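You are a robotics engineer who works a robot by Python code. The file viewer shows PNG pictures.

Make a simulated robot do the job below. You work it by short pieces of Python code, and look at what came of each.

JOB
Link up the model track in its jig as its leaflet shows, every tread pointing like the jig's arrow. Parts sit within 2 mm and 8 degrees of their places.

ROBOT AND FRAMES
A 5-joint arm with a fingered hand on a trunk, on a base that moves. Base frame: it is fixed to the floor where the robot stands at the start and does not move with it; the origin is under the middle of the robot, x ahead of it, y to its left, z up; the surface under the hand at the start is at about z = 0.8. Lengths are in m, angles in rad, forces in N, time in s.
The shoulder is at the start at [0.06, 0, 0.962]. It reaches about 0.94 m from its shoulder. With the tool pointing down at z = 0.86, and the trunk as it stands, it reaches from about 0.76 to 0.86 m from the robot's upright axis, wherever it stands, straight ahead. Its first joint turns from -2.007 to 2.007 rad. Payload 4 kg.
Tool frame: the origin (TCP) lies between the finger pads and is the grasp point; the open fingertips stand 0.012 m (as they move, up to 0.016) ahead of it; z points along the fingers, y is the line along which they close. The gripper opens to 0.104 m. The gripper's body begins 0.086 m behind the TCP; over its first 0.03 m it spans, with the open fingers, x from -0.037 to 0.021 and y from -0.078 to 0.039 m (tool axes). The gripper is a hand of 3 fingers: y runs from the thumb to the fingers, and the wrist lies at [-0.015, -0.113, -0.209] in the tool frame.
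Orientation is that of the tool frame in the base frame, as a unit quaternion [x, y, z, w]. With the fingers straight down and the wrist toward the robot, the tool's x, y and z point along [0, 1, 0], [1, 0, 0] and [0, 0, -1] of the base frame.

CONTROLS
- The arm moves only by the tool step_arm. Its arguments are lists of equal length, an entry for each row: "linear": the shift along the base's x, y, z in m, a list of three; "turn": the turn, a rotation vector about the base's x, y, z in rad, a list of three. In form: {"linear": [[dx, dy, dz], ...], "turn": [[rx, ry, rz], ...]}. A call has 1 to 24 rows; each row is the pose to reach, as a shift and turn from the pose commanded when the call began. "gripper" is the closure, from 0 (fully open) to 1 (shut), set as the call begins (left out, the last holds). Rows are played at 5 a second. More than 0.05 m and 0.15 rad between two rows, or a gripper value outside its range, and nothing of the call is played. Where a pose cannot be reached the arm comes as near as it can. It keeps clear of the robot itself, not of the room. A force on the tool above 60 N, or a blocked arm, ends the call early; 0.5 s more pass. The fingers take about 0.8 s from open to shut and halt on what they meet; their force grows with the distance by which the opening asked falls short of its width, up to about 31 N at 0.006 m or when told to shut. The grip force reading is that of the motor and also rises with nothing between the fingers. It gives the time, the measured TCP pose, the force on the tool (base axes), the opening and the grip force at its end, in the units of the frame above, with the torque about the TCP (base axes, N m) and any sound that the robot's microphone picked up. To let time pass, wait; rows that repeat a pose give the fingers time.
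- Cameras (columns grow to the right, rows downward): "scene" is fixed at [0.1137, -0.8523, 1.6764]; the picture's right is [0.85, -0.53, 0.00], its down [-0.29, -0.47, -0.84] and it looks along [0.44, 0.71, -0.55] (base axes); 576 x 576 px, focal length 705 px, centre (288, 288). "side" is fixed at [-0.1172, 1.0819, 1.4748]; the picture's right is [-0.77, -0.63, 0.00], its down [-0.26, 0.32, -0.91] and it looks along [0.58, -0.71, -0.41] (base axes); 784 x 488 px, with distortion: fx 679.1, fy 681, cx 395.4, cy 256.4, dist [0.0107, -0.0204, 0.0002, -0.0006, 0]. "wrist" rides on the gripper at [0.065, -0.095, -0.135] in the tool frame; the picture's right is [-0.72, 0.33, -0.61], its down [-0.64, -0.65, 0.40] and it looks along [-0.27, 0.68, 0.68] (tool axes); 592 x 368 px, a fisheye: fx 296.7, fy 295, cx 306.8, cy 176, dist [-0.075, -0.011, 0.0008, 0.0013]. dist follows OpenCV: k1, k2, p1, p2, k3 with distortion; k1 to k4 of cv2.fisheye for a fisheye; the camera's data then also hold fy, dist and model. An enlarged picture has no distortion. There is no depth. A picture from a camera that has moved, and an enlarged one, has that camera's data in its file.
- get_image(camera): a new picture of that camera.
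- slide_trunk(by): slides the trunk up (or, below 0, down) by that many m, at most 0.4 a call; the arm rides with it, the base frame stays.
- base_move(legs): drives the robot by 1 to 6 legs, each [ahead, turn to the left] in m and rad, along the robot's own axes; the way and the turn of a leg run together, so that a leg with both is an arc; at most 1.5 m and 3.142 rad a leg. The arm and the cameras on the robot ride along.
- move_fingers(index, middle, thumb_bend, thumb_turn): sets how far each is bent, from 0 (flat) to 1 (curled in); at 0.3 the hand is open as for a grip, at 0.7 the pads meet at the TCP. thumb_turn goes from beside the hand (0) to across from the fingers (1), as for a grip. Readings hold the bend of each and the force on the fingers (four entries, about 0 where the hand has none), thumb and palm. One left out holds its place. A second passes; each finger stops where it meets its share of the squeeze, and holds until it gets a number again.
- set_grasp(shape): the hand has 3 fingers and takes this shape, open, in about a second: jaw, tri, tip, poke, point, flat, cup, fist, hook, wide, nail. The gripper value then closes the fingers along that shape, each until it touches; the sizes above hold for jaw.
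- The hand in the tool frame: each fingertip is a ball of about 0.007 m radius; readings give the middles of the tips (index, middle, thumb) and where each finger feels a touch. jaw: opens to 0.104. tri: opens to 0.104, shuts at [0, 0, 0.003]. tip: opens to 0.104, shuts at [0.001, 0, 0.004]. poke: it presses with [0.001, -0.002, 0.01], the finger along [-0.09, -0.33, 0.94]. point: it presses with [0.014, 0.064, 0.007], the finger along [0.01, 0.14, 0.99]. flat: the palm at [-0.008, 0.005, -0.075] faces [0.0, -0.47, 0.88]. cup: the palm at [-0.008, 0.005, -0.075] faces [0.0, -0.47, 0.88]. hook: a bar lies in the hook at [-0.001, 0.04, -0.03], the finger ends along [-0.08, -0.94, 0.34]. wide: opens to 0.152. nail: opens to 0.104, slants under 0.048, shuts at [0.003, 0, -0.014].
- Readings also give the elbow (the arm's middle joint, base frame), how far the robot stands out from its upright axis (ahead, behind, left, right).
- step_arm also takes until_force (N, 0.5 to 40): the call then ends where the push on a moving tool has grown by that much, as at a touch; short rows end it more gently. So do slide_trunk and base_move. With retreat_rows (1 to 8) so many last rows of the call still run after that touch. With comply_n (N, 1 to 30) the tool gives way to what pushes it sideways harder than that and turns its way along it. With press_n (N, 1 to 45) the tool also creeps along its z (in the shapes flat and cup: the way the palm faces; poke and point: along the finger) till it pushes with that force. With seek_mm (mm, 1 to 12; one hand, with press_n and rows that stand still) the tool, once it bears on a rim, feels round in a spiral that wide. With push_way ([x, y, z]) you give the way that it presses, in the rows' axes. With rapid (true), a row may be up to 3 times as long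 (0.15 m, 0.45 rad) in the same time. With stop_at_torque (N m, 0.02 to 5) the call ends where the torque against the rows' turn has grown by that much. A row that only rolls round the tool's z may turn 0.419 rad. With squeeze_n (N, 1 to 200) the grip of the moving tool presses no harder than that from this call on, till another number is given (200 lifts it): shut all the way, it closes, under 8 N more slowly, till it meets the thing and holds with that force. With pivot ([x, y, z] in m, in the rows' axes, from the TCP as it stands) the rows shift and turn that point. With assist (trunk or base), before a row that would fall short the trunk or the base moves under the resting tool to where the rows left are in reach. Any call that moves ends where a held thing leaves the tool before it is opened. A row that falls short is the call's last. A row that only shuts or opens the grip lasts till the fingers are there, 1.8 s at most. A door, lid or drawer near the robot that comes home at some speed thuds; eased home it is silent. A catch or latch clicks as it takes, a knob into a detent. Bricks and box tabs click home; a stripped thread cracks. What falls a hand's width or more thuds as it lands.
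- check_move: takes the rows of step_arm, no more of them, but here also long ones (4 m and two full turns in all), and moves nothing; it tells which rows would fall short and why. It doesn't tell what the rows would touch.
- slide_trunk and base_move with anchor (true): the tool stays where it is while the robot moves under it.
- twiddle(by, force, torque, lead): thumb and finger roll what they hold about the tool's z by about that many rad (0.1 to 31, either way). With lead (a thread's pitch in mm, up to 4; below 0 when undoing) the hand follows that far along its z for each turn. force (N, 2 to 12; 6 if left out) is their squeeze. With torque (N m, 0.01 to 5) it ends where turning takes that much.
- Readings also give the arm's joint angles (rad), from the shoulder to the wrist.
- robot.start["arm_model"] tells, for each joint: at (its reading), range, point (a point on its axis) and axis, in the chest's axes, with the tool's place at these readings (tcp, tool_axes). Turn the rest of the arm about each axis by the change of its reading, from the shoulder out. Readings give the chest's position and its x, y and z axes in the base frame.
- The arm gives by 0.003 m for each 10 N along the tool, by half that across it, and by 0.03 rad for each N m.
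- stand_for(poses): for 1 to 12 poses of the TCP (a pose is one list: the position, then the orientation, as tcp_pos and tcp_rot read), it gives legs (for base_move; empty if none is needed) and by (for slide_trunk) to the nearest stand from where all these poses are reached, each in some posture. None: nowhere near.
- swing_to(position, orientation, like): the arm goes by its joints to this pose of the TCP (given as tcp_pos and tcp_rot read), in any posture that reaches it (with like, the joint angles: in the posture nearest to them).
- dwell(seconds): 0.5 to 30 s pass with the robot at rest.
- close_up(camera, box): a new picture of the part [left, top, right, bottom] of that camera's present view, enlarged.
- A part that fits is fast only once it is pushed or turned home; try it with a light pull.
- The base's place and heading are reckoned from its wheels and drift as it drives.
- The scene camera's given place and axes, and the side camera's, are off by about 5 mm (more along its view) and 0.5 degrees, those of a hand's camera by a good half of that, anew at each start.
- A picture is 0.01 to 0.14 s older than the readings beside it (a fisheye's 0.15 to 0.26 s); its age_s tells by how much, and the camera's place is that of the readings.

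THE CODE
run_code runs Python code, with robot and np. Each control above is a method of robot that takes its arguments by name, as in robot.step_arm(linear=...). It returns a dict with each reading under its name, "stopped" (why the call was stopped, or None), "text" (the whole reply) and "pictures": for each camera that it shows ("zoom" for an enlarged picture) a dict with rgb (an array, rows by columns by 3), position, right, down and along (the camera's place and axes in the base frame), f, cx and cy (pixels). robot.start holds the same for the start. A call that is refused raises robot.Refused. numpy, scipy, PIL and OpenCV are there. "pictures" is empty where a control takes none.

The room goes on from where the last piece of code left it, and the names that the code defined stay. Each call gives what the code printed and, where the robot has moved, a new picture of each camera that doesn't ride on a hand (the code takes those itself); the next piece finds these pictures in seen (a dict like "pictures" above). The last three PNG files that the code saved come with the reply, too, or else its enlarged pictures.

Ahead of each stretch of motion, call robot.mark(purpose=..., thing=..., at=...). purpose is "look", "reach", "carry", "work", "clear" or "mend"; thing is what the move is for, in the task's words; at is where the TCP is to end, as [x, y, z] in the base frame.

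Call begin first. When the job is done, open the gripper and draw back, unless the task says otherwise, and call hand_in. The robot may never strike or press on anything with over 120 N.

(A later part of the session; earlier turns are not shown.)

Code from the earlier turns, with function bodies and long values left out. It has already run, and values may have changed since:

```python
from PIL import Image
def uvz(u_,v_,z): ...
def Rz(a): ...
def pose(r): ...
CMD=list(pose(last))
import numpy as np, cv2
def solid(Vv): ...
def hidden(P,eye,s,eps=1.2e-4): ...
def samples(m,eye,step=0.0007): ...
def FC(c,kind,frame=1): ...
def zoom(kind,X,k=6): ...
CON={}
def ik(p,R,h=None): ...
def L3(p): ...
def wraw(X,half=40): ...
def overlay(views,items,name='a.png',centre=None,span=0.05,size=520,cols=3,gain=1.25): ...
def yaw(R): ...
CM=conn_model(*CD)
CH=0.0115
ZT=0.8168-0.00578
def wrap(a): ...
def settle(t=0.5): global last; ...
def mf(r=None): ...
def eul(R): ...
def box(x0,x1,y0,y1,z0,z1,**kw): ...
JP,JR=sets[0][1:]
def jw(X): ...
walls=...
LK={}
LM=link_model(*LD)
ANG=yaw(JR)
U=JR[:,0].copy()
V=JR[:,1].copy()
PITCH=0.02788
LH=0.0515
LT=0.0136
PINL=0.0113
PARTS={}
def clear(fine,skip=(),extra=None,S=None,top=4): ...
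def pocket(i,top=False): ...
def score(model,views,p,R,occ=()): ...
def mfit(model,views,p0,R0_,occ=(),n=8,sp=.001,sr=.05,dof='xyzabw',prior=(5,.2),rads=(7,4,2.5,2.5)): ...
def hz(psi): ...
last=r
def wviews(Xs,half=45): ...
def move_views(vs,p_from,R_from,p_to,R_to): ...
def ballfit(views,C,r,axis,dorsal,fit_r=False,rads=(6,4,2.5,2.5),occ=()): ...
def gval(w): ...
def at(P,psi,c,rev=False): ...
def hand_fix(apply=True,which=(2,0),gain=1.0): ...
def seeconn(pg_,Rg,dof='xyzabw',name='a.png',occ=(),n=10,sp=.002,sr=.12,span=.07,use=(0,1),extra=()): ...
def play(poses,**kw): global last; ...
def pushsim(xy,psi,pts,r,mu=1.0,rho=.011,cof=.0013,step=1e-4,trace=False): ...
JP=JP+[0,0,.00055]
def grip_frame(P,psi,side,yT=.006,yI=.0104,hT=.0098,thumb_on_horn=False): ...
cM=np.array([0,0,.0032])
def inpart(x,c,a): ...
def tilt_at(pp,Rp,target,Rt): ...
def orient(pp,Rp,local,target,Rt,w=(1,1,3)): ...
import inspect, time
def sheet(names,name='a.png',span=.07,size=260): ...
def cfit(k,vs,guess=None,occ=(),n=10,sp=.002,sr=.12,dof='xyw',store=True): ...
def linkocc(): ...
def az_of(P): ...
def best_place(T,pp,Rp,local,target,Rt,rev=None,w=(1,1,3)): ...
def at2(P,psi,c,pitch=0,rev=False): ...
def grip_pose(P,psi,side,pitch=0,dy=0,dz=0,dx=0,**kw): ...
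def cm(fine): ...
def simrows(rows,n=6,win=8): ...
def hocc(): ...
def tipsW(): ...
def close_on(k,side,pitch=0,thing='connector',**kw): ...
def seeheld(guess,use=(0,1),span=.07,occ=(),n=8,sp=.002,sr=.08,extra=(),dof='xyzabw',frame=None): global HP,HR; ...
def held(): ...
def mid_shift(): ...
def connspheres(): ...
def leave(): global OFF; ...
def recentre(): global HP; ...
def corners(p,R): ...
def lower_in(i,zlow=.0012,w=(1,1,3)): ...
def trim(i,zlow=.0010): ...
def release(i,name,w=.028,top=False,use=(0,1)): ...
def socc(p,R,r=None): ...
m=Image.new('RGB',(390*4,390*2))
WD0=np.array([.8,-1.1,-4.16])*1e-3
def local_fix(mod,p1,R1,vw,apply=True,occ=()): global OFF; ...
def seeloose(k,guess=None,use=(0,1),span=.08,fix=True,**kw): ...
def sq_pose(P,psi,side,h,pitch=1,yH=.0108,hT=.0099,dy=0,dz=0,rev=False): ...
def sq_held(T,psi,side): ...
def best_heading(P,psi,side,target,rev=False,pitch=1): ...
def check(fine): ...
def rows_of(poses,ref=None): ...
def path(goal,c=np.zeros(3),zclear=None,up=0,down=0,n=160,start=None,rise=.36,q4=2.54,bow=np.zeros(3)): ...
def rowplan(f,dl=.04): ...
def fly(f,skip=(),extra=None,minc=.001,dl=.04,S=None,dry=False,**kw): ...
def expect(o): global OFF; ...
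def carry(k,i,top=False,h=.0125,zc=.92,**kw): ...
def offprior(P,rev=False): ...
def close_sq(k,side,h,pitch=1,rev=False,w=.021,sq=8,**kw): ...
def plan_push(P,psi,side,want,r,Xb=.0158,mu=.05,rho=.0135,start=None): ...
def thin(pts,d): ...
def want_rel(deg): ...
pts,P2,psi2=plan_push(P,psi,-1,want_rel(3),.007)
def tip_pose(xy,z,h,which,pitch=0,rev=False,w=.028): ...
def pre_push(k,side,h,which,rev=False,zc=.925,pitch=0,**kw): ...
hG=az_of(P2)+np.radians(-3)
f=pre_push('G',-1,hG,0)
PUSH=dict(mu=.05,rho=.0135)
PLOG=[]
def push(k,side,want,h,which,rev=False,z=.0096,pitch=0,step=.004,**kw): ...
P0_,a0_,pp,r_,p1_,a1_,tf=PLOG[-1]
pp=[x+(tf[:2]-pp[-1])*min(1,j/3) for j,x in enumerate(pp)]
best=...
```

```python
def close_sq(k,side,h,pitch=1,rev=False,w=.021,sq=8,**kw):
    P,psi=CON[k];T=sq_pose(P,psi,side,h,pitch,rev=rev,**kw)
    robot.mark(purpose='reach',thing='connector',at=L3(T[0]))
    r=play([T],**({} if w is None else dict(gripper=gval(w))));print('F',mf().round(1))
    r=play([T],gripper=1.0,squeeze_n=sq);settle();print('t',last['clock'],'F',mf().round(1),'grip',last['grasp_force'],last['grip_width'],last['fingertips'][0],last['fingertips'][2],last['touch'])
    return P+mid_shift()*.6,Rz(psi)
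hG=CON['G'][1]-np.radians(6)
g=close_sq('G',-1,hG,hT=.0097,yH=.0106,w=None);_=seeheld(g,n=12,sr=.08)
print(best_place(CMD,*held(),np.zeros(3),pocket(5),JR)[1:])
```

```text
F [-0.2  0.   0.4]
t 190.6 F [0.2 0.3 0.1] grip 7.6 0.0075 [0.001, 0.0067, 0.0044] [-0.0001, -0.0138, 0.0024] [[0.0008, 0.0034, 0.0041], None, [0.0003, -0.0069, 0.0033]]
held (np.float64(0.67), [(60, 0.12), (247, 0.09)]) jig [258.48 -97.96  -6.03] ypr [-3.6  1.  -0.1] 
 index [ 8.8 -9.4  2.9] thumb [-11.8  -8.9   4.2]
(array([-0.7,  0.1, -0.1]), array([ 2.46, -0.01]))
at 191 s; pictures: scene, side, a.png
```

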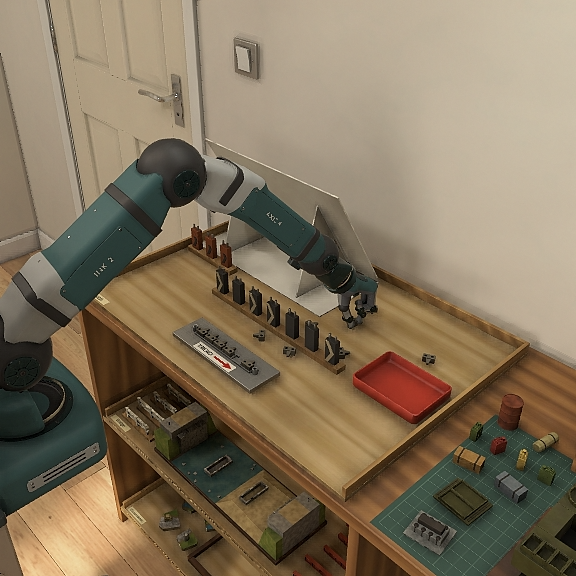

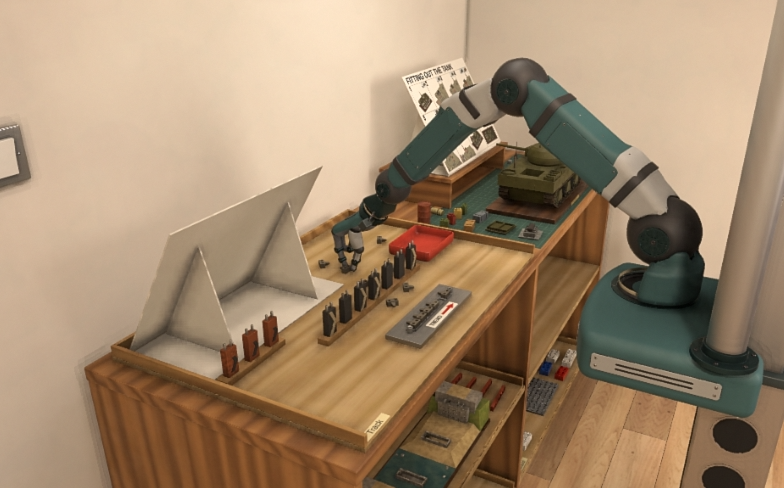

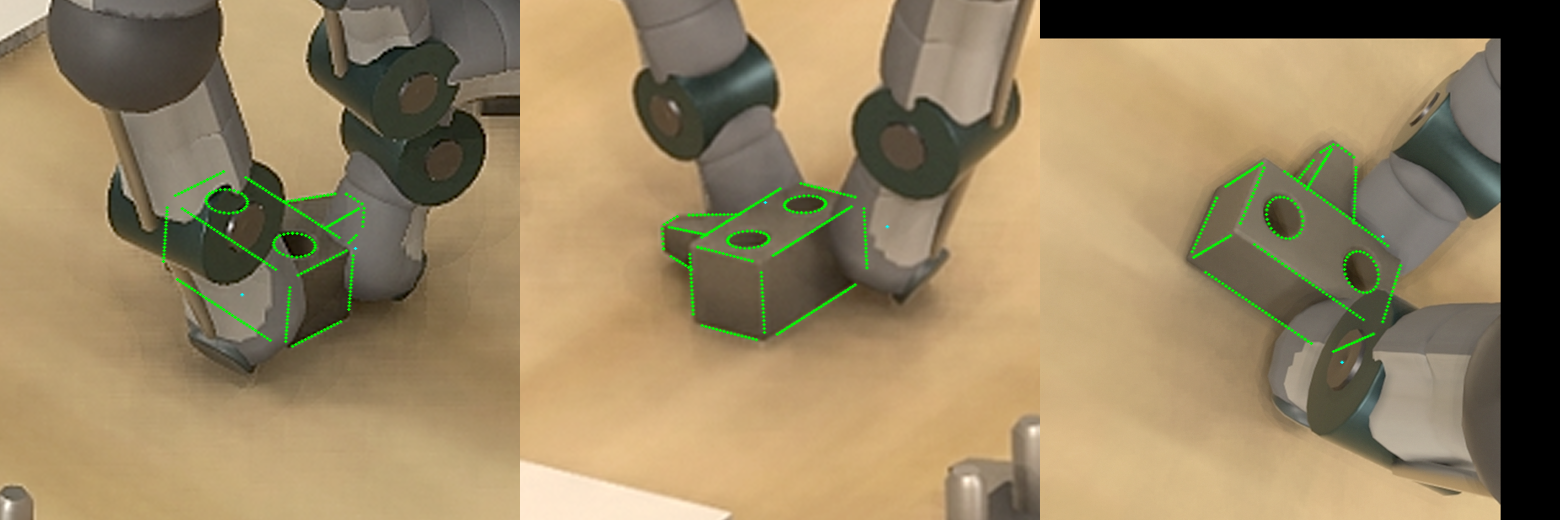

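```python
f=carry('G',5,h=.009,zc=.925);fly(f,extra=connspheres())
print(last['grasp_force'],last['fingertips'],last['joint angles'])
p_,R_=seeheld(held(),extra=[(walls,JP,JR)],n=12);print(corners(p_,R_),'pocket Y',round(-1.5*PITCH*1000-11.75,2),round(-1.5*PITCH*1000+11.75,2))
```

```text
rest error [-0.6  0.1 -0.1] [ 2.46 -0.01]
reach 0.548 q4max 2.526 q2min 0.04 roll -0.01 -0.0 jump 0.0
clearance mm [('I', np.float64(3.3), 80), ('A', np.float64(4.2), 78), ('plate', np.float64(9.2), 80), ('Ihorn', np.float64(10.7), 80), ('Ahorn', np.float64(12.6), 80)]
12 rows  every row is in reach
t 194.0 F [ 0.1  0.3 -0.2] err [ 2.7  1.1 -2.3]
7.8 [[0.001, 0.0067, 0.0044], [-0.0091, -0.0027, -0.0578], [-0.0001, -0.0138, 0.0024]] [0.091, 0.288, 0.0, 2.524, 0.0, -0.354, -0.003]
held (np.float64(0.7), [(71, 0.11), (270, 0.09)]) jig [  2.4  -40.95  14.26] ypr [-0.5  0.5 -2.1] 
 index [  8.1 -10.3   3.2] thumb [-12.5  -9.9   4.4]
[[-3.65, -52.86, 9.0], [-3.46, -29.37, 8.14], [8.15, -52.96, 8.89], [8.34, -29.47, 8.03]] pocket Y -53.57 -30.07
at 194 s; pictures: scene, side, a.png
```

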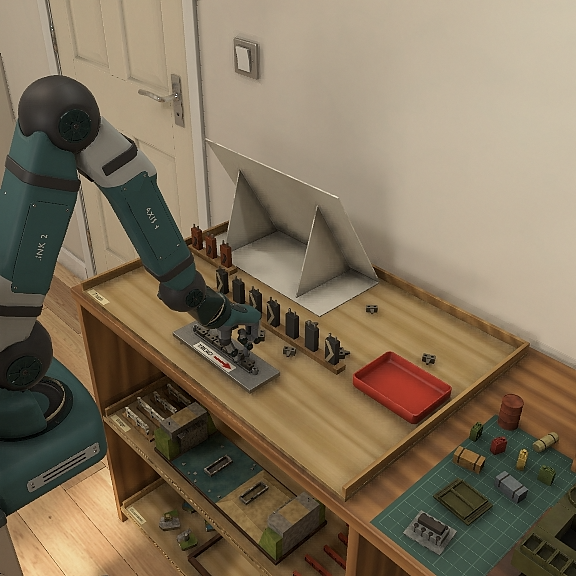

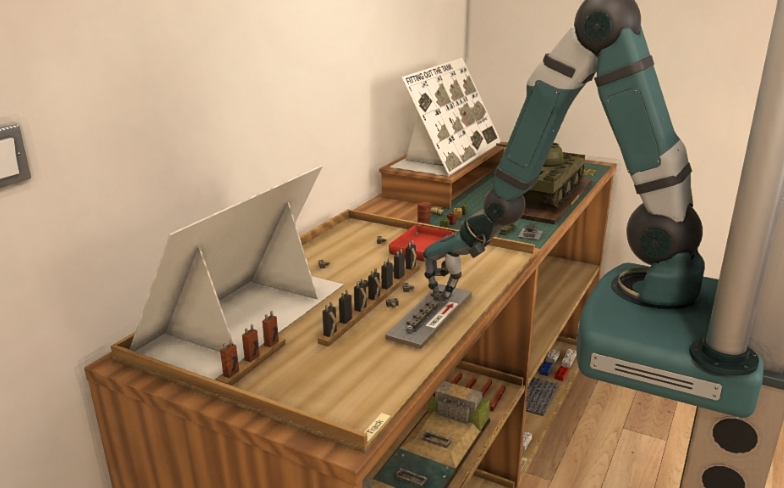

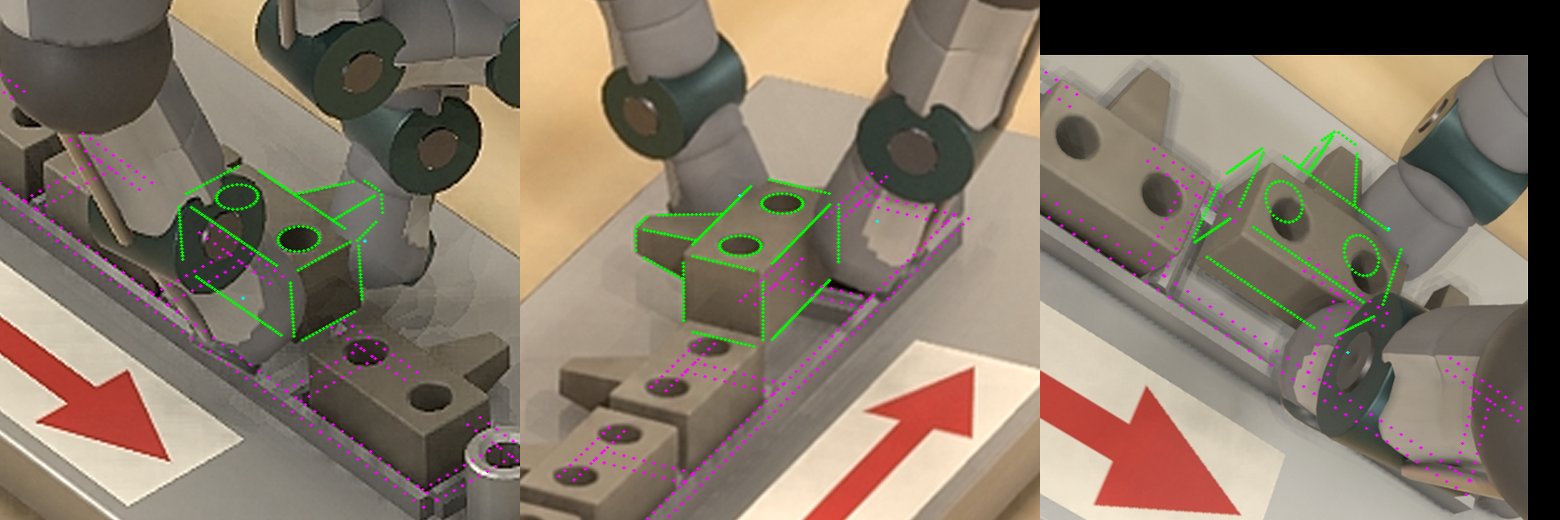

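```python
def goto_held(target,Rt,local=np.zeros(3),via=(),w=(1,1,3),**kw):
    G,e,x=best_place(CMD,*held(),local,target,Rt,w=w);r=play([(G[0]+[0,0,d],G[1]) for d in via]+[G],**kw);settle();print('rest',e,'F',mf().round(1),last['grasp_force']);return G
bot=np.array([0,0,-CH/2]);Y5=-1.5*PITCH
robot.mark(purpose='carry',thing='connector',at=L3(pocket(5)+[0,0,.009]))
goto_held(jw([0,Y5+.0002,.0049]),JR,bot,via=(.002,))
p_,R_=seeheld(held(),sp=.0005,sr=.02,n=5);c_=np.array(corners(p_,R_));print(c_.tolist())
e_=(p_+R_@bot-jw([0,Y5+.0002,0]))@JR
if abs(e_[:2]).max()<.0013:
    goto_held(jw([0,Y5+.0002,.0018]),JR,bot,via=(.002,) if abs(e_[:2]).max()>.0005 else ())
    p_,R_=seeheld(held(),sp=.0005,sr=.02,n=5);print(corners(p_,R_))
```

```text
rest [-2.4  0.2 -0.2] F [ 0.1  0.  -0.2] 8.0
held (np.float64(0.61), [(65, 0.13), (240, 0.07)]) jig [  0.59 -41.75  10.28] ypr [-0.2  0.5 -2.2] 
 index [ 7.5 -9.9  3.7] thumb [-13.   -9.6   4.7]
[[-5.39, -53.7, 5.04], [-5.32, -30.21, 4.12], [6.41, -53.74, 4.94], [6.48, -30.25, 4.02]]
rest [-2.2  0.2 -0.2] F [0.6 0.3 0.2] 8.5
held (np.float64(0.57), [(63, 0.12), (251, 0.11)]) jig [  0.02 -42.01   7.69] ypr [-0.5 -0.3 -1.9] 
 index [ 7.6 -9.2  3.5] thumb [-13.   -9.    4.8]
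[[-5.95, -53.9, 2.29], [-5.75, -30.4, 1.53], [5.85, -53.99, 2.36], [6.05, -30.5, 1.6]]
at 196 s; pictures: scene, side, a.png
```

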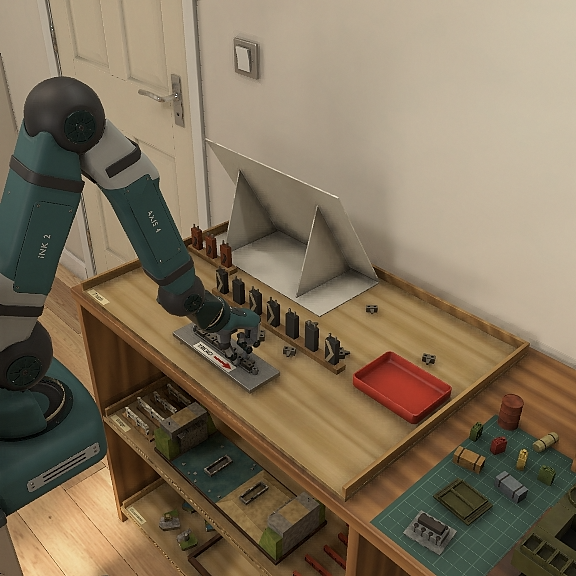

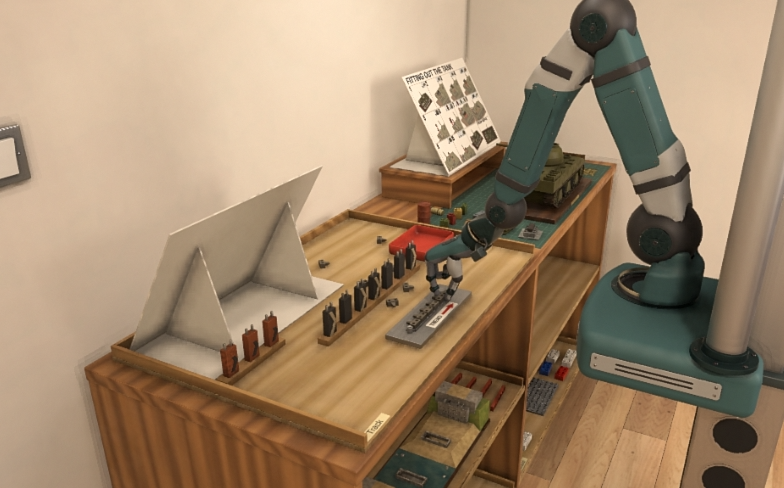

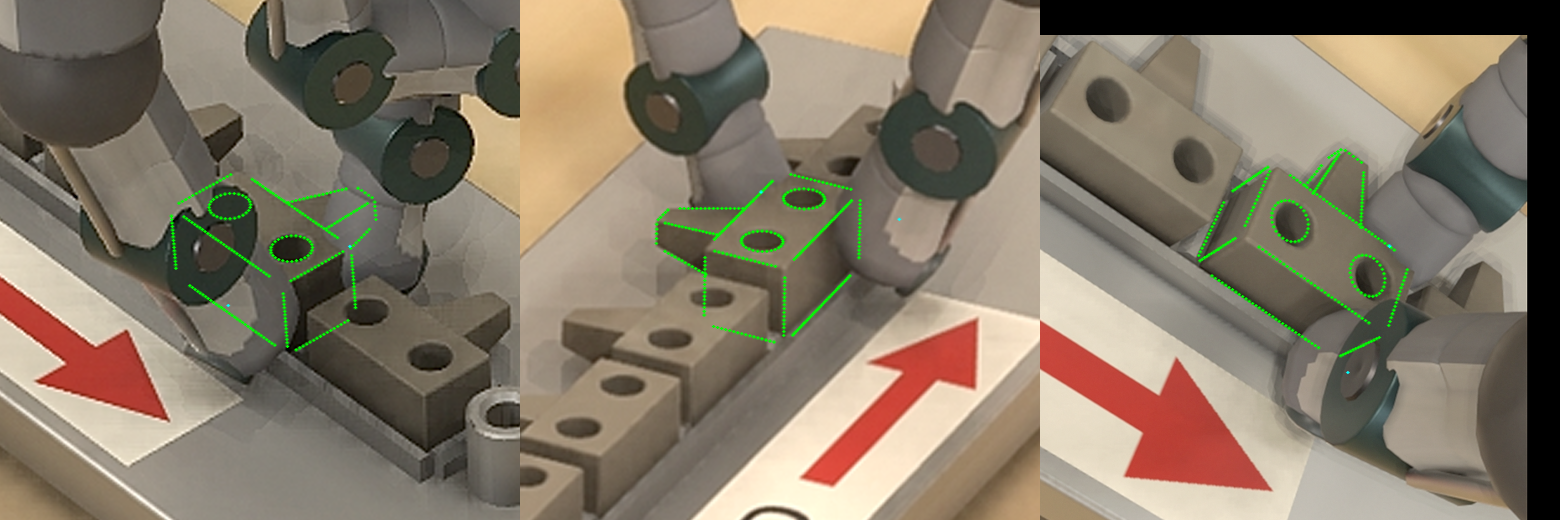

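```python
release(5,'G');_=hand_fix(apply=False)
print({k:(round(v[1]@U,4),round(v[1]@V,4),round(v[1][2],4),eul(JR.T@v[2])) for k,v in PARTS.items() if v[0]=='link'})
print(LK if isinstance(LK,list) else {k:v for k,v in list(LK.items())[:1]})
for s in LM['solids']: print((s['V'].min(0)*1000).round(2),(s['V'].max(0)*1000).round(2),s['round'],s['sparse'])
print(LM['cyls']);print(CM['cyls'],LH,LT,PINL,CH)
```

```text
F [0.2 0.2 0.1] [0.0003, 0.0206, 0.0034] [0.0007, -0.0214, 0.0029]
conn (np.float64(0.63), [(215, 0.07), (272, 0.11)]) [  0.17 -42.02   5.84] [-0.3 -0.3 -0.2]
off [ 0.17 -0.2   0.09]
 tip 2 off [ 0.01 -1.08 -0.65] ([19, 25], 0.06)
 tip 0 off [ 1.34  1.21 -0.68] ([15, 32], 0.06)
{'link1': (np.float64(0.7222), np.float64(0.168), np.float64(0.8484), array([0.1, 0. , 0. ])), 'link2': (np.float64(0.7222), np.float64(0.1132), np.float64(0.8484), array([179.9,   0. ,   0. ])), 'link3': (np.float64(0.7222), np.float64(0.0584), np.float64(0.8484), array([-0.,  0.,  0.])), 'link4': (np.float64(0.7223), np.float64(0.0037), np.float64(0.8484), array([-0.2,  0. ,  0. ])), 'link5': (np.float64(0.7223), np.float64(-0.0511), np.float64(0.8485), array([-179.9,    0. ,    0. ])), 'link6': (np.float64(0.7223), np.float64(-0.1059), np.float64(0.8484), array([179.9,   0. ,   0. ])), 'link7': (np.float64(0.7223), np.float64(-0.1606), np.float64(0.8484), array([-0.,  0.,  0.]))}
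{1: (array([0.6759, 0.305 , 0.8484]), array([[ 0.9807, -0.1956,  0.    ],
       [ 0.1956,  0.9807,  0.    ],
       [ 0.    ,  0.    ,  1.    ]]))}
[ -6.82 -12.9  -25.75] [ 6.82 12.9  25.75] 0.0009 1.5
Traceback (most recent call last):
  File "code114", line 5, in <module>
    for s in LM['solids']: print((s['V'].min(0)*1000).round(2),(s['V'].max(0)*1000).round(2),s['round'],s['sparse'])
                                                                                             ~^^^^^^^^^
KeyError: 'round'
at 198 s; pictures: scene, side, a.png
```

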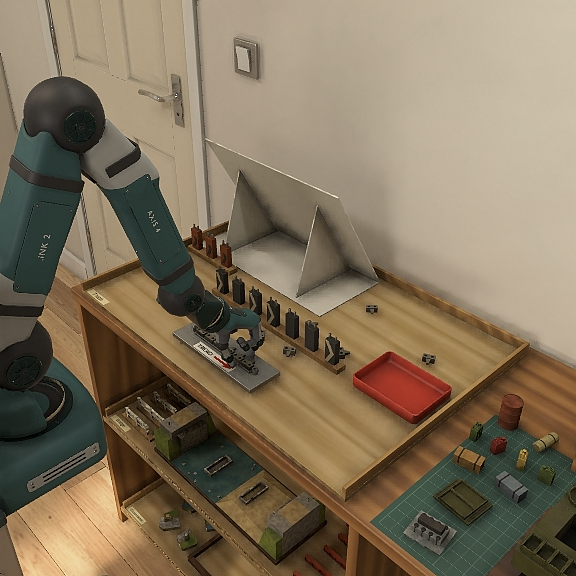

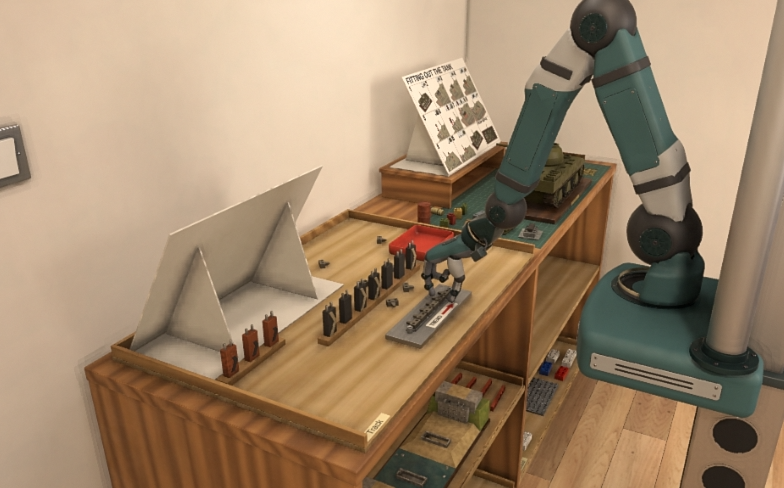

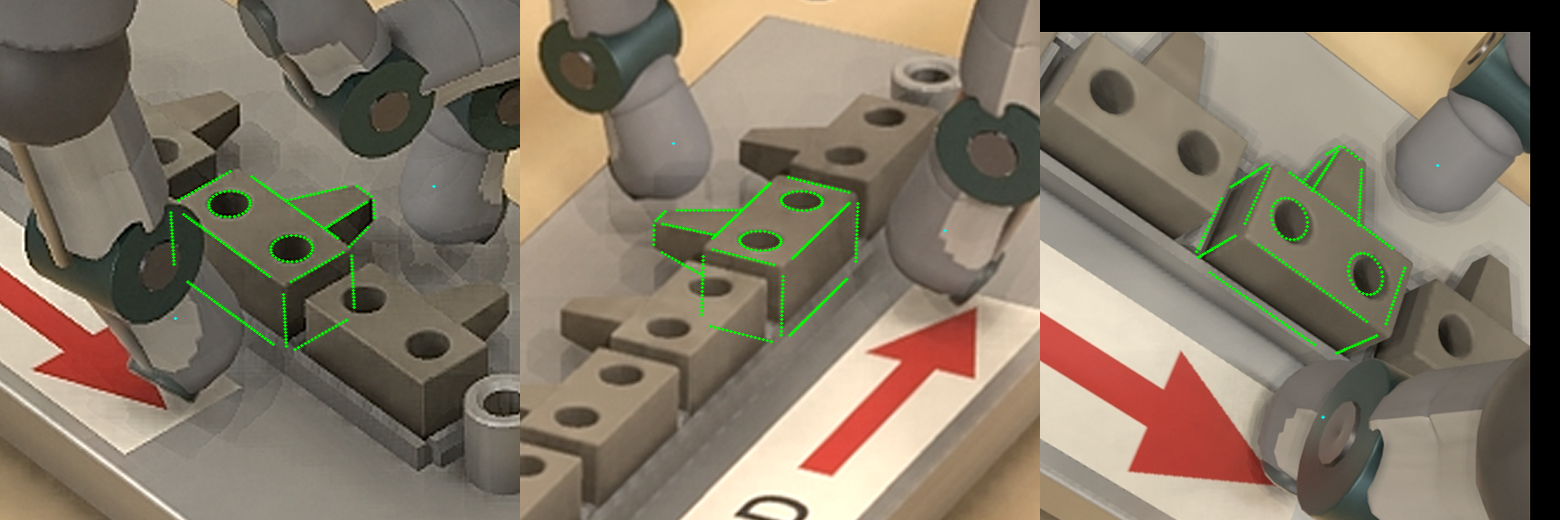

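```python
for s in LM['solids'][1:]: print((s['V']*1000).round(1).tolist())
print(LM['cyls']);print(CM['cyls'],LH,LT,PINL,CH)
m=Image.new('RGB',(1560,1040))
for j,k in enumerate(['link1','link3','link6']):
    _,p,R=PARTS[k];vs=[zoom('scene',p),zoom('side',p)]
    p1,R1,info=mfit(LM,vs,p,R,occ=hocc(),n=3,sp=.0005,sr=.01);print(k,info,((p1-p)@JR*1000).round(2),eul(JR.T@R1))
    overlay(vs,[(LM,p1,R1)],span=.09,size=520,cols=1,name='/tmp/t.png');m.paste(Image.open('/tmp/t.png'),(j*520,0))
m.save('a.png');import os;os.remove('/tmp/t.png')
```

```text
[[-8.4, 11.8, 22.5], [-8.4, 5.2, 22.5], [-8.4, -11.5, 0.0], [-8.4, -4.9, 0.0], [-6.8, 11.8, 22.5], [-6.8, 5.2, 22.5], [-6.8, -11.5, 0.0], [-6.8, -4.9, 0.0]]
[[-8.4, 11.8, -22.5], [-8.4, 5.2, -22.5], [-8.4, -11.5, -0.0], [-8.4, -4.9, -0.0], [-6.8, 11.8, -22.5], [-6.8, 5.2, -22.5], [-6.8, -11.5, -0.0], [-6.8, -4.9, -0.0]]
[(array([ 0.    , -0.0075]), np.float64(0.0024437790151691846), np.float64(-0.026946248775845873), np.float64(-0.03424624877584587)), (array([ 0.    , -0.0075]), np.float64(0.0024437790151691846), np.float64(0.026946248775845873), np.float64(0.03424624877584587)), (array([0.    , 0.0075]), np.float64(0.0024437790151691846), np.float64(-0.026946248775845873), np.float64(-0.03424624877584587)), (array([0.    , 0.0075]), np.float64(0.0024437790151691846), np.float64(0.026946248775845873), np.float64(0.03424624877584587))]
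Traceback (most recent call last):
  File "code115", line 3, in <module>
    print(LM['cyls']);print(CM['cyls'],LH,LT,PINL,CH)
                            ~~^^^^^^^^
KeyError: 'cyls'
at 198 s; pictures: none, as the robot has not moved
```

```python
print(CM.keys(),LH,LT,PINL,CH)
m=Image.new('RGB',(1560,1040))
for j,k in enumerate(['link1','link3','link6']):
    _,p,R=PARTS[k];vs=[zoom('scene',p),zoom('side',p)]
    p1,R1,info=mfit(LM,vs,p,R,occ=hocc(),n=3,sp=.0005,sr=.01);print(k,info,((p1-p)@JR*1000).round(2),eul(JR.T@R1))
    overlay(vs,[(LM,p1,R1)],span=.09,size=520,cols=1,name='/tmp/t.png');m.paste(Image.open('/tmp/t.png'),(j*520,0))
m.save('a.png');import os;os.remove('/tmp/t.png')
```

```text
dict_keys(['solids', 'circles']) 0.0515 0.0136 0.0113 0.0115
link1 (np.float64(0.7), [(222, 0.06), (279, 0.09)]) [-0.01 -0.03  0.01] [ 0.1  0.  -0. ]
link3 (np.float64(0.66), [(209, 0.09), (281, 0.1)]) [-0.01 -0.04  0.01] [-0.  0.  0.]
link6 (np.float64(0.7), [(289, 0.06), (284, 0.11)]) [-0.   -0.02  0.12] [179.9  -0.3   0.1]
at 198 s; pictures: a.png
```

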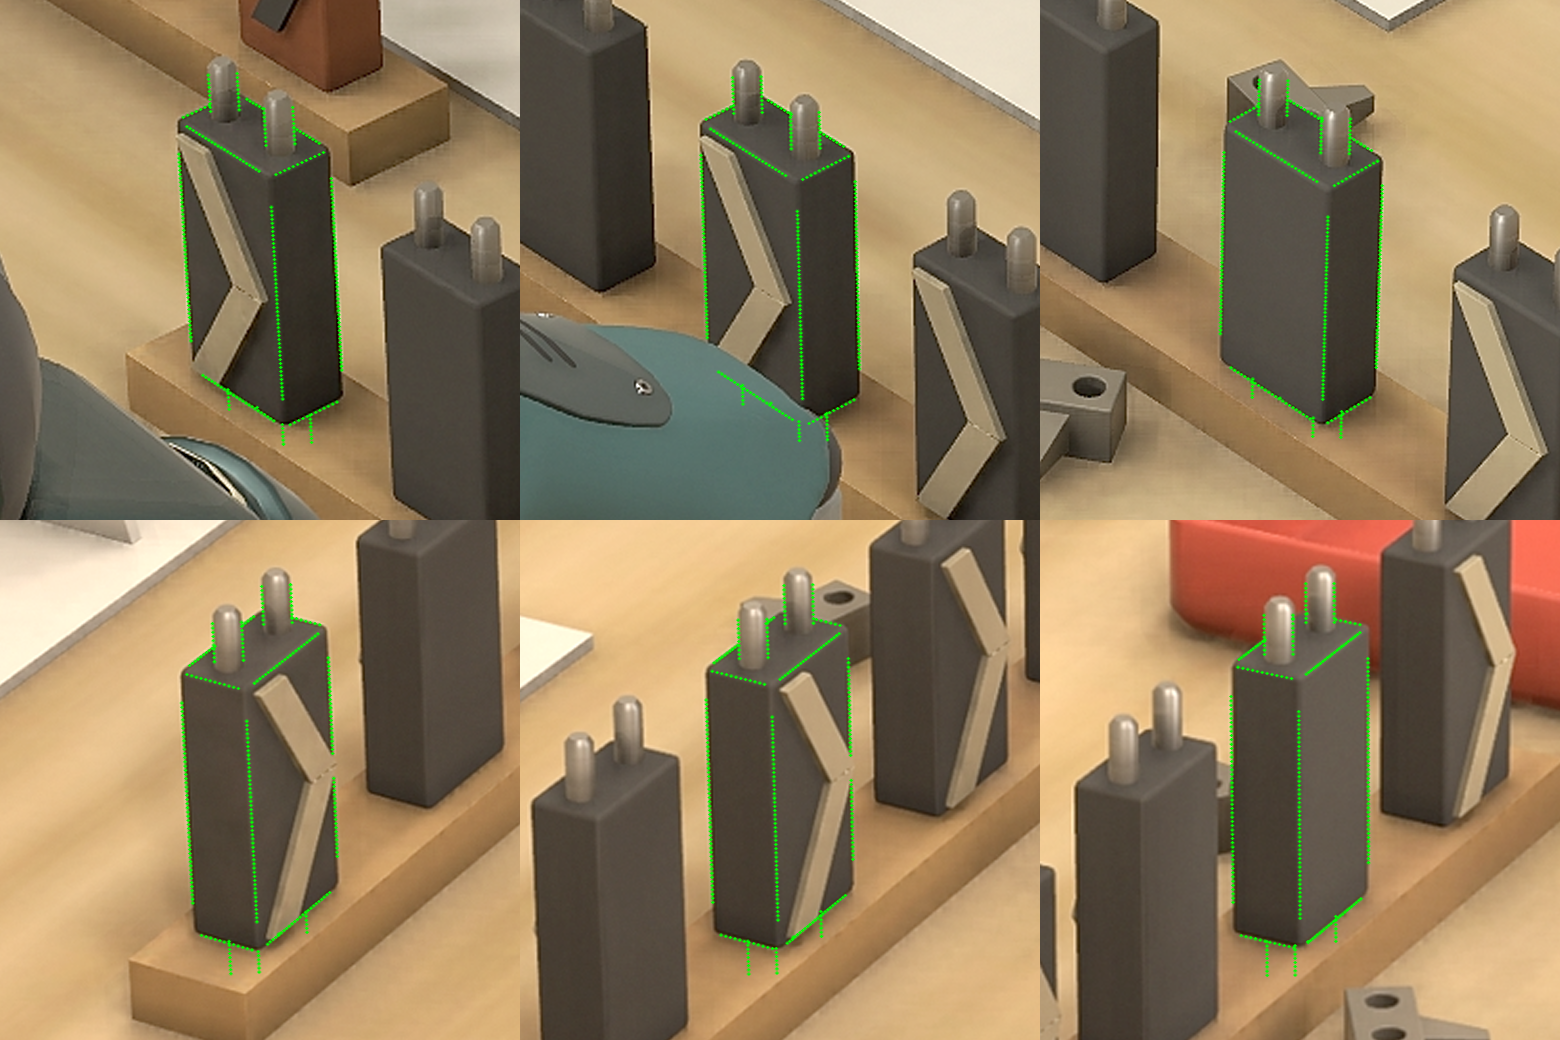

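```python
for s in LM['solids']: print({k:(np.shape(v) if k in('V','N','D') else (v[:2] if k=='E' else v)) for k,v in s.items()})
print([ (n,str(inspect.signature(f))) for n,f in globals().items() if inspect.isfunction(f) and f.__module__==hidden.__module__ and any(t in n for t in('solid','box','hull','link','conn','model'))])
```

```text
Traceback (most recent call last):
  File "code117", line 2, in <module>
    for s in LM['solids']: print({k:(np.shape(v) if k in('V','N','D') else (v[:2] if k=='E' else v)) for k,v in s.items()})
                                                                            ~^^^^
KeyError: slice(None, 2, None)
at 198 s; pictures: none, as the robot has not moved
```

```python
for s in LM['solids']: print({k:(np.shape(v) if k in('V','N','D') else (list(v.items())[:2],len(v)) if k=='E' else v) for k,v in s.items()})
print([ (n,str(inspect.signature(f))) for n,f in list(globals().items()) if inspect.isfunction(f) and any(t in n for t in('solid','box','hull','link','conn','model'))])
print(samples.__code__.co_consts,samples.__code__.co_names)
```

```text
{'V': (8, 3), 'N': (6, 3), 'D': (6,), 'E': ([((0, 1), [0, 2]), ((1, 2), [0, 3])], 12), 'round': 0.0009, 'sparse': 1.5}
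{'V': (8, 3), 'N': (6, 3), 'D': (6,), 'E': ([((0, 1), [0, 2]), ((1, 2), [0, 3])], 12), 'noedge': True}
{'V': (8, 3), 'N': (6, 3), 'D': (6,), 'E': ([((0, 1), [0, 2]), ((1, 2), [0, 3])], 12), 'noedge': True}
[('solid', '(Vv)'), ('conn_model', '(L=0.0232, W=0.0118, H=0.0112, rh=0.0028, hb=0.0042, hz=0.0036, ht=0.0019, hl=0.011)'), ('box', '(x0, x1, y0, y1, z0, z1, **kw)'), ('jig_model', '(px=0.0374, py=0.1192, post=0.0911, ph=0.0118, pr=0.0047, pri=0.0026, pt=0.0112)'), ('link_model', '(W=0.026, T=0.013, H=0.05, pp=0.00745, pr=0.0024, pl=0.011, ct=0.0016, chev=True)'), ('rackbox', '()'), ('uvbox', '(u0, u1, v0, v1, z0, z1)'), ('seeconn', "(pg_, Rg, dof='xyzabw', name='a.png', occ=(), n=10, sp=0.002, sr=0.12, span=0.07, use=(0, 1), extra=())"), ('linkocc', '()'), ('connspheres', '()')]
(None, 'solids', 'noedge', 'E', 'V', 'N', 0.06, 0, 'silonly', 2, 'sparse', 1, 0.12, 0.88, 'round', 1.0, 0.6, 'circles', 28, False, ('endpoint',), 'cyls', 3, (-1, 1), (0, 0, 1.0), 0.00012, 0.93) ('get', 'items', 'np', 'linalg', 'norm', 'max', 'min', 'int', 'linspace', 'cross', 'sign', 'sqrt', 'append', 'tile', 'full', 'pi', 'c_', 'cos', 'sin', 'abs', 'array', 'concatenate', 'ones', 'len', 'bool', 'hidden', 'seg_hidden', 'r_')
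at 198 s; pictures: none, as the robot has not moved
```

```python
def chev_model(y1,z1,y0,w,ct,ex=0.):
    S=[LM['solids'][0]]
    for sg in (1,-1):
        a=np.array([y1,sg*z1]);b=np.array([y0,0.]);d=(b-a)/np.linalg.norm(b-a);n=np.array([-d[1],d[0]]);b=b+d*ex
        s=solid(np.array([[x,*q] for x in(-.00682-ct,-.0067) for q in(a+n*w/2,a-n*w/2,b+n*w/2,b-n*w/2)]));s['sparse']=1.3;S.append(s)
    return dict(solids=S,cyls=LM['cyls'])
LV={k:[zoom('scene',PARTS[k][1]),zoom('side',PARTS[k][1])] for k in('link1','link4','link7')}
def chev_cost(x):
    m=chev_model(*(np.array(x)*1e-3));return -np.mean([score(m,LV[k],*PARTS[k][1:]) for k in('link1','link7')])
from scipy.optimize import minimize
best=None;t0=time.time()
for x0 in ([8.7,21.5,-8.0,5.6,1.2,1],[9.3,22,-8.6,5.2,1.5,0]):
    rs=minimize(chev_cost,x0,method='Nelder-Mead',options=dict(maxfev=150,initial_simplex=np.r_[[x0],x0+np.eye(6)*.6]));print(rs.x.round(2),rs.fun,time.time()-t0)
    if best is None or rs.fun<best.fun: best=rs
LM2=chev_model(*(best.x*1e-3))
overlay(LV['link1']+LV['link7'][:1],[(LM2,*PARTS['link1'][1:])],span=.08)
```

```text
[ 9.02 21.5  -7.64  6.22  0.84  0.33] -0.445581793162387 8.226550102233887
[ 9.34 22.3  -8.58  5.2   1.73 -0.  ] -0.45259521203389175 16.650874614715576
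at 198 s; pictures: a.png
```

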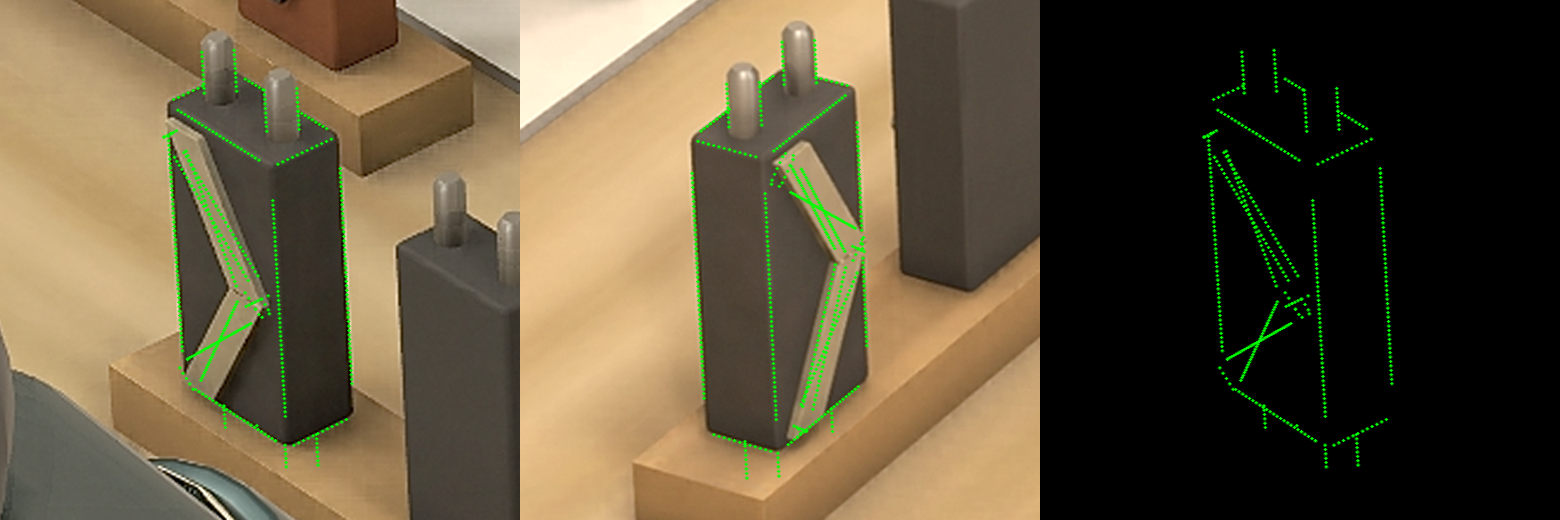

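```python
def chev_model(y1,z1,y0,w,ct):
    S=[LM['solids'][0]]
    for sg in (1,-1):
        s=solid(np.array([[x,*q] for x in(-.00682-ct,-.0067) for q in([y1+w/2,sg*z1],[y1-w/2,sg*z1],[y0-w/2,0],[y0+w/2,0])]));s['sparse']=1.3;S.append(s)
    return dict(solids=S,cyls=LM['cyls'])
best=None
for x0 in ([8.5,22.5,-8.2,6.6,1.6],[8.3,22.,-8.,7,1.1],[8.8,23,-7.8,6.8,.8]):
    rs=minimize(chev_cost,x0,method='Nelder-Mead',options=dict(maxfev=150,initial_simplex=np.r_[[x0],x0+np.eye(5)*.4]));print(rs.x.round(2),rs.fun)
    if best is None or rs.fun<best.fun: best=rs
LM2=chev_model(*(best.x*1e-3))
overlay(LV['link1'],[(LM2,*PARTS['link1'][1:])],span=.07,size=700)
```

```text
[ 6.78 23.6  -6.96  7.84  1.64] -0.6389400150698945
[ 5.77 21.88 -6.96  7.84  1.67] -0.6112144005392105
[ 6.8  23.58 -7.05  7.74  1.67] -0.6377035758635599
at 198 s; pictures: a.png
```

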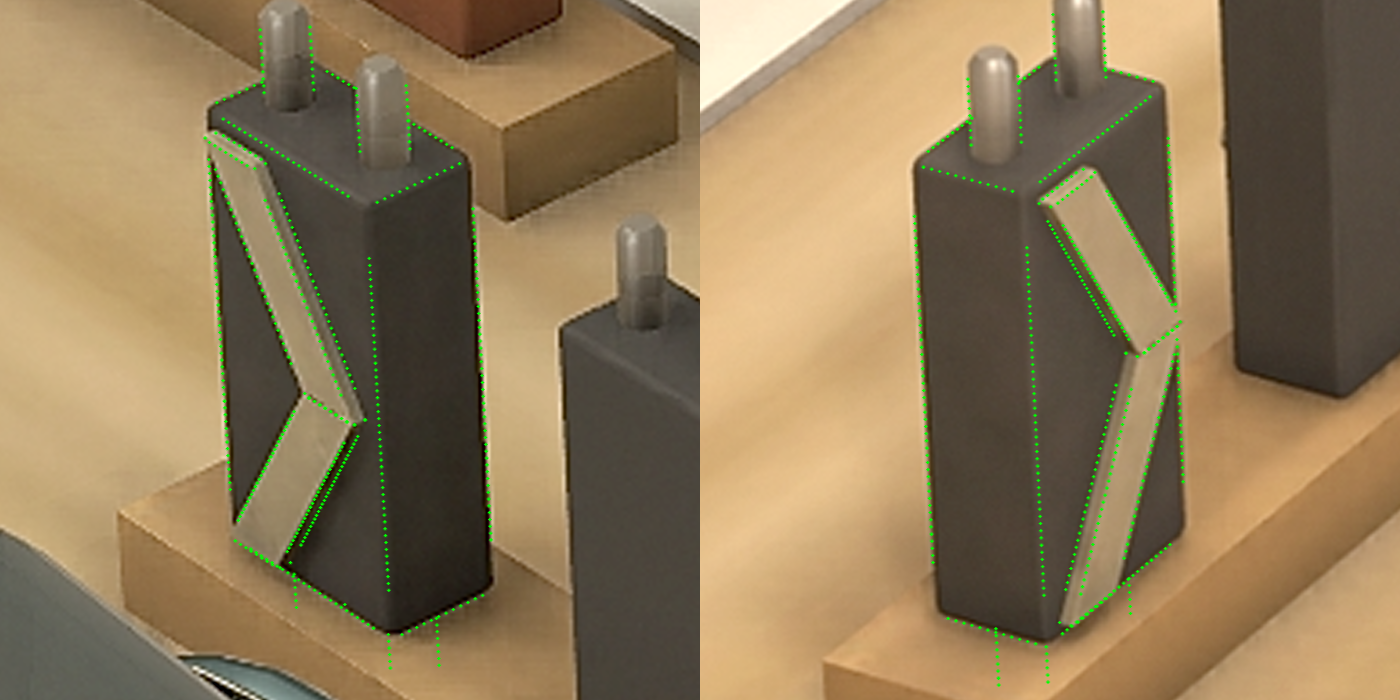

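```python
LM=LM2;LBOX=LM['solids'][0]
def slot(j): return jw([0,(4-j)*PITCH,CH+LH/2])
def partocc(skip=()):
    o=[]
    for k,(t,p,R) in PARTS.items():
        if k in skip: continue
        o+=[dict(p=p,R=R,s=s) for s in ((LBOX,) if t=='link' else CM['solids'])]
    return o
def near_occ(X,skip=(),d=.075): return [o for o in partocc(skip) if np.linalg.norm(o['p']-X)<d]
def link_pose(p,R,delta=0,rev=False,pitch=1,dz=0,zg=.0165):
    h=ANG+np.radians(delta)+np.pi*rev;thumb_on=R[:,0]@hz(h)>0;rC,rB=(.0077,.007) if thumb_on else (.007,.0077)
    C=p+R@[-.00847-rC,-.00695+zg*.585,zg];d=hz(h)*(1 if thumb_on else -1);M=C+d*(.01529+rC+rB)/abs(d@R[:,0])/2+[0,0,dz];return at2(M,h,cM,pitch,rev)
def wview(X,half=70):
    return move_views([FC(wraw(X,half),'wrist')],*pose(last),*CMD)[0]
def seerack(k):
    _,p,R=PARTS[k];vs=[zoom('scene',p),zoom('side',p),wview(p+[0,0,.015])]
    p1,R1,info=mfit(LM,vs[:2],p,R,occ=hocc()+near_occ(p,[k]),n=3,sp=.0005,sr=.01);print(k,info,'moved',((p1-p)@JR*1000).round(2),eul(JR.T@R1))
    if info[0]>.5: PARTS[k]=('link',p1,R1)
    _,p1,R1=PARTS[k];old=list(CMD);local_fix(LM,p1,R1,vs[2],occ=[dict(p=uvz(.7223,0,.8167),R=JR,s=box(-.0133,.0133,-.2,.2,-.006,.006))]);vs[2]=move_views([vs[2]],*old,CMD[0]-CMD[1]@WD0,CMD[1])[0]
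    t=tipsW();print(' index',(R1.T@(t[0]-p1)*1000).round(1),'thumb',(R1.T@(t[2]-p1)*1000).round(1))
    overlay(vs,[(LM,p1,R1),(np.array(last['fingertips']),*CMD)],centre=p1+[0,0,.008],span=.09)
def to_link(k,delta=0,rev=False,zc=.91,skip=(),dry=False,**kw):
    _,p,R=PARTS[k];T=link_pose(p,R,delta,rev,dz=.003);expect(offprior(p,rev));robot.mark(purpose='reach',thing='black link',at=L3(T[0]))
    fly(path(T,cM,zclear=zc,up=1,down=1,**kw),skip=skip,dry=dry)
    if not dry: seerack(k)
for k,j,dl_,rev in (('link3',3,0,0),('link2',2,0,0),('link1',1,0,0),('link5',5,-6,0),('link6',6,3,1),('link7',7,0,0),('link4',4,0,0)):
    _,p,R=PARTS[k];T=link_pose(p,R,dl_,rev);G,e,x=best_place(T,p,R,np.zeros(3),slot(j),JR);print(k,j,e,'pick',ik(*T)[0].round(2)[[3,5,6]],'place',ik(*G)[0].round(2)[[3,5,6]])
to_link('link3',skip=['G'])
```

```text
link3 3 [-1.  -0.1 -0.1] pick [ 2.09 -0.07  0.16] place [ 2.52 -0.2   0.13]
link2 2 [-3.2 -1.   0.3] pick [ 2.06 -0.07  0.27] place [ 1.62  1.51 -2.78]
link1 1 [-3.5 -0.7 -0.3] pick [ 2.03 -0.09  0.39] place [ 2.51 -0.25  0.3 ]
link5 5 [-6.2 -0.7  0.6] pick [ 2.09 -0.06  0.04] place [ 1.69  1.46 -2.93]
link6 6 [ 2.7 -0.2  0.2] pick [0.93 1.83 2.9 ] place [ 2.53 -0.2  -0.17]
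link7 7 [ 4.4 -0.5  0.3] pick [ 2.05 -0.07 -0.31] place [ 2.52 -0.21 -0.19]
link4 4 [0.3 0.  0. ] pick [ 2.1  -0.06  0.04] place [ 2.52 -0.19  0.05]
reach 0.416 q4max 2.541 q2min 0.07 roll -0.01 0.16 jump 0.01
clearance mm [('link3', np.float64(4.8), 50), ('plate', np.float64(4.9), 0), ('link3pins', np.float64(6.9), 44), ('Ihorn', np.float64(8.6), 0), ('I', np.float64(9.4), 0)]
8 rows  every row is in reach
t 200.8 F [ 0.3 -0.1 -0.2] err [ 2.3 -0.9 -3.7]
link3 (np.float64(0.65), [(478, 0.09), (415, 0.09)]) moved [-0.03 -0.05  0.05] [-0.3  0.1 -0. ]
 wrist (np.float64(0.69), [(235, 0.06)]) lateral [ 0.74 -1.31  0.89] depth 1.24
 tip 2 off [ 0.13 -1.5  -0.72] ([17, 23], 0.19)
 tip 0 off [ 1.94 -1.38 -1.8 ] ([24, 31], 0.06)
 hand off [ 1.45 -1.68 -0.76]
 index [20.9  1.5 18.9] thumb [-21.1   1.6  18.7]
at 201 s; pictures: scene, side, a.png
```

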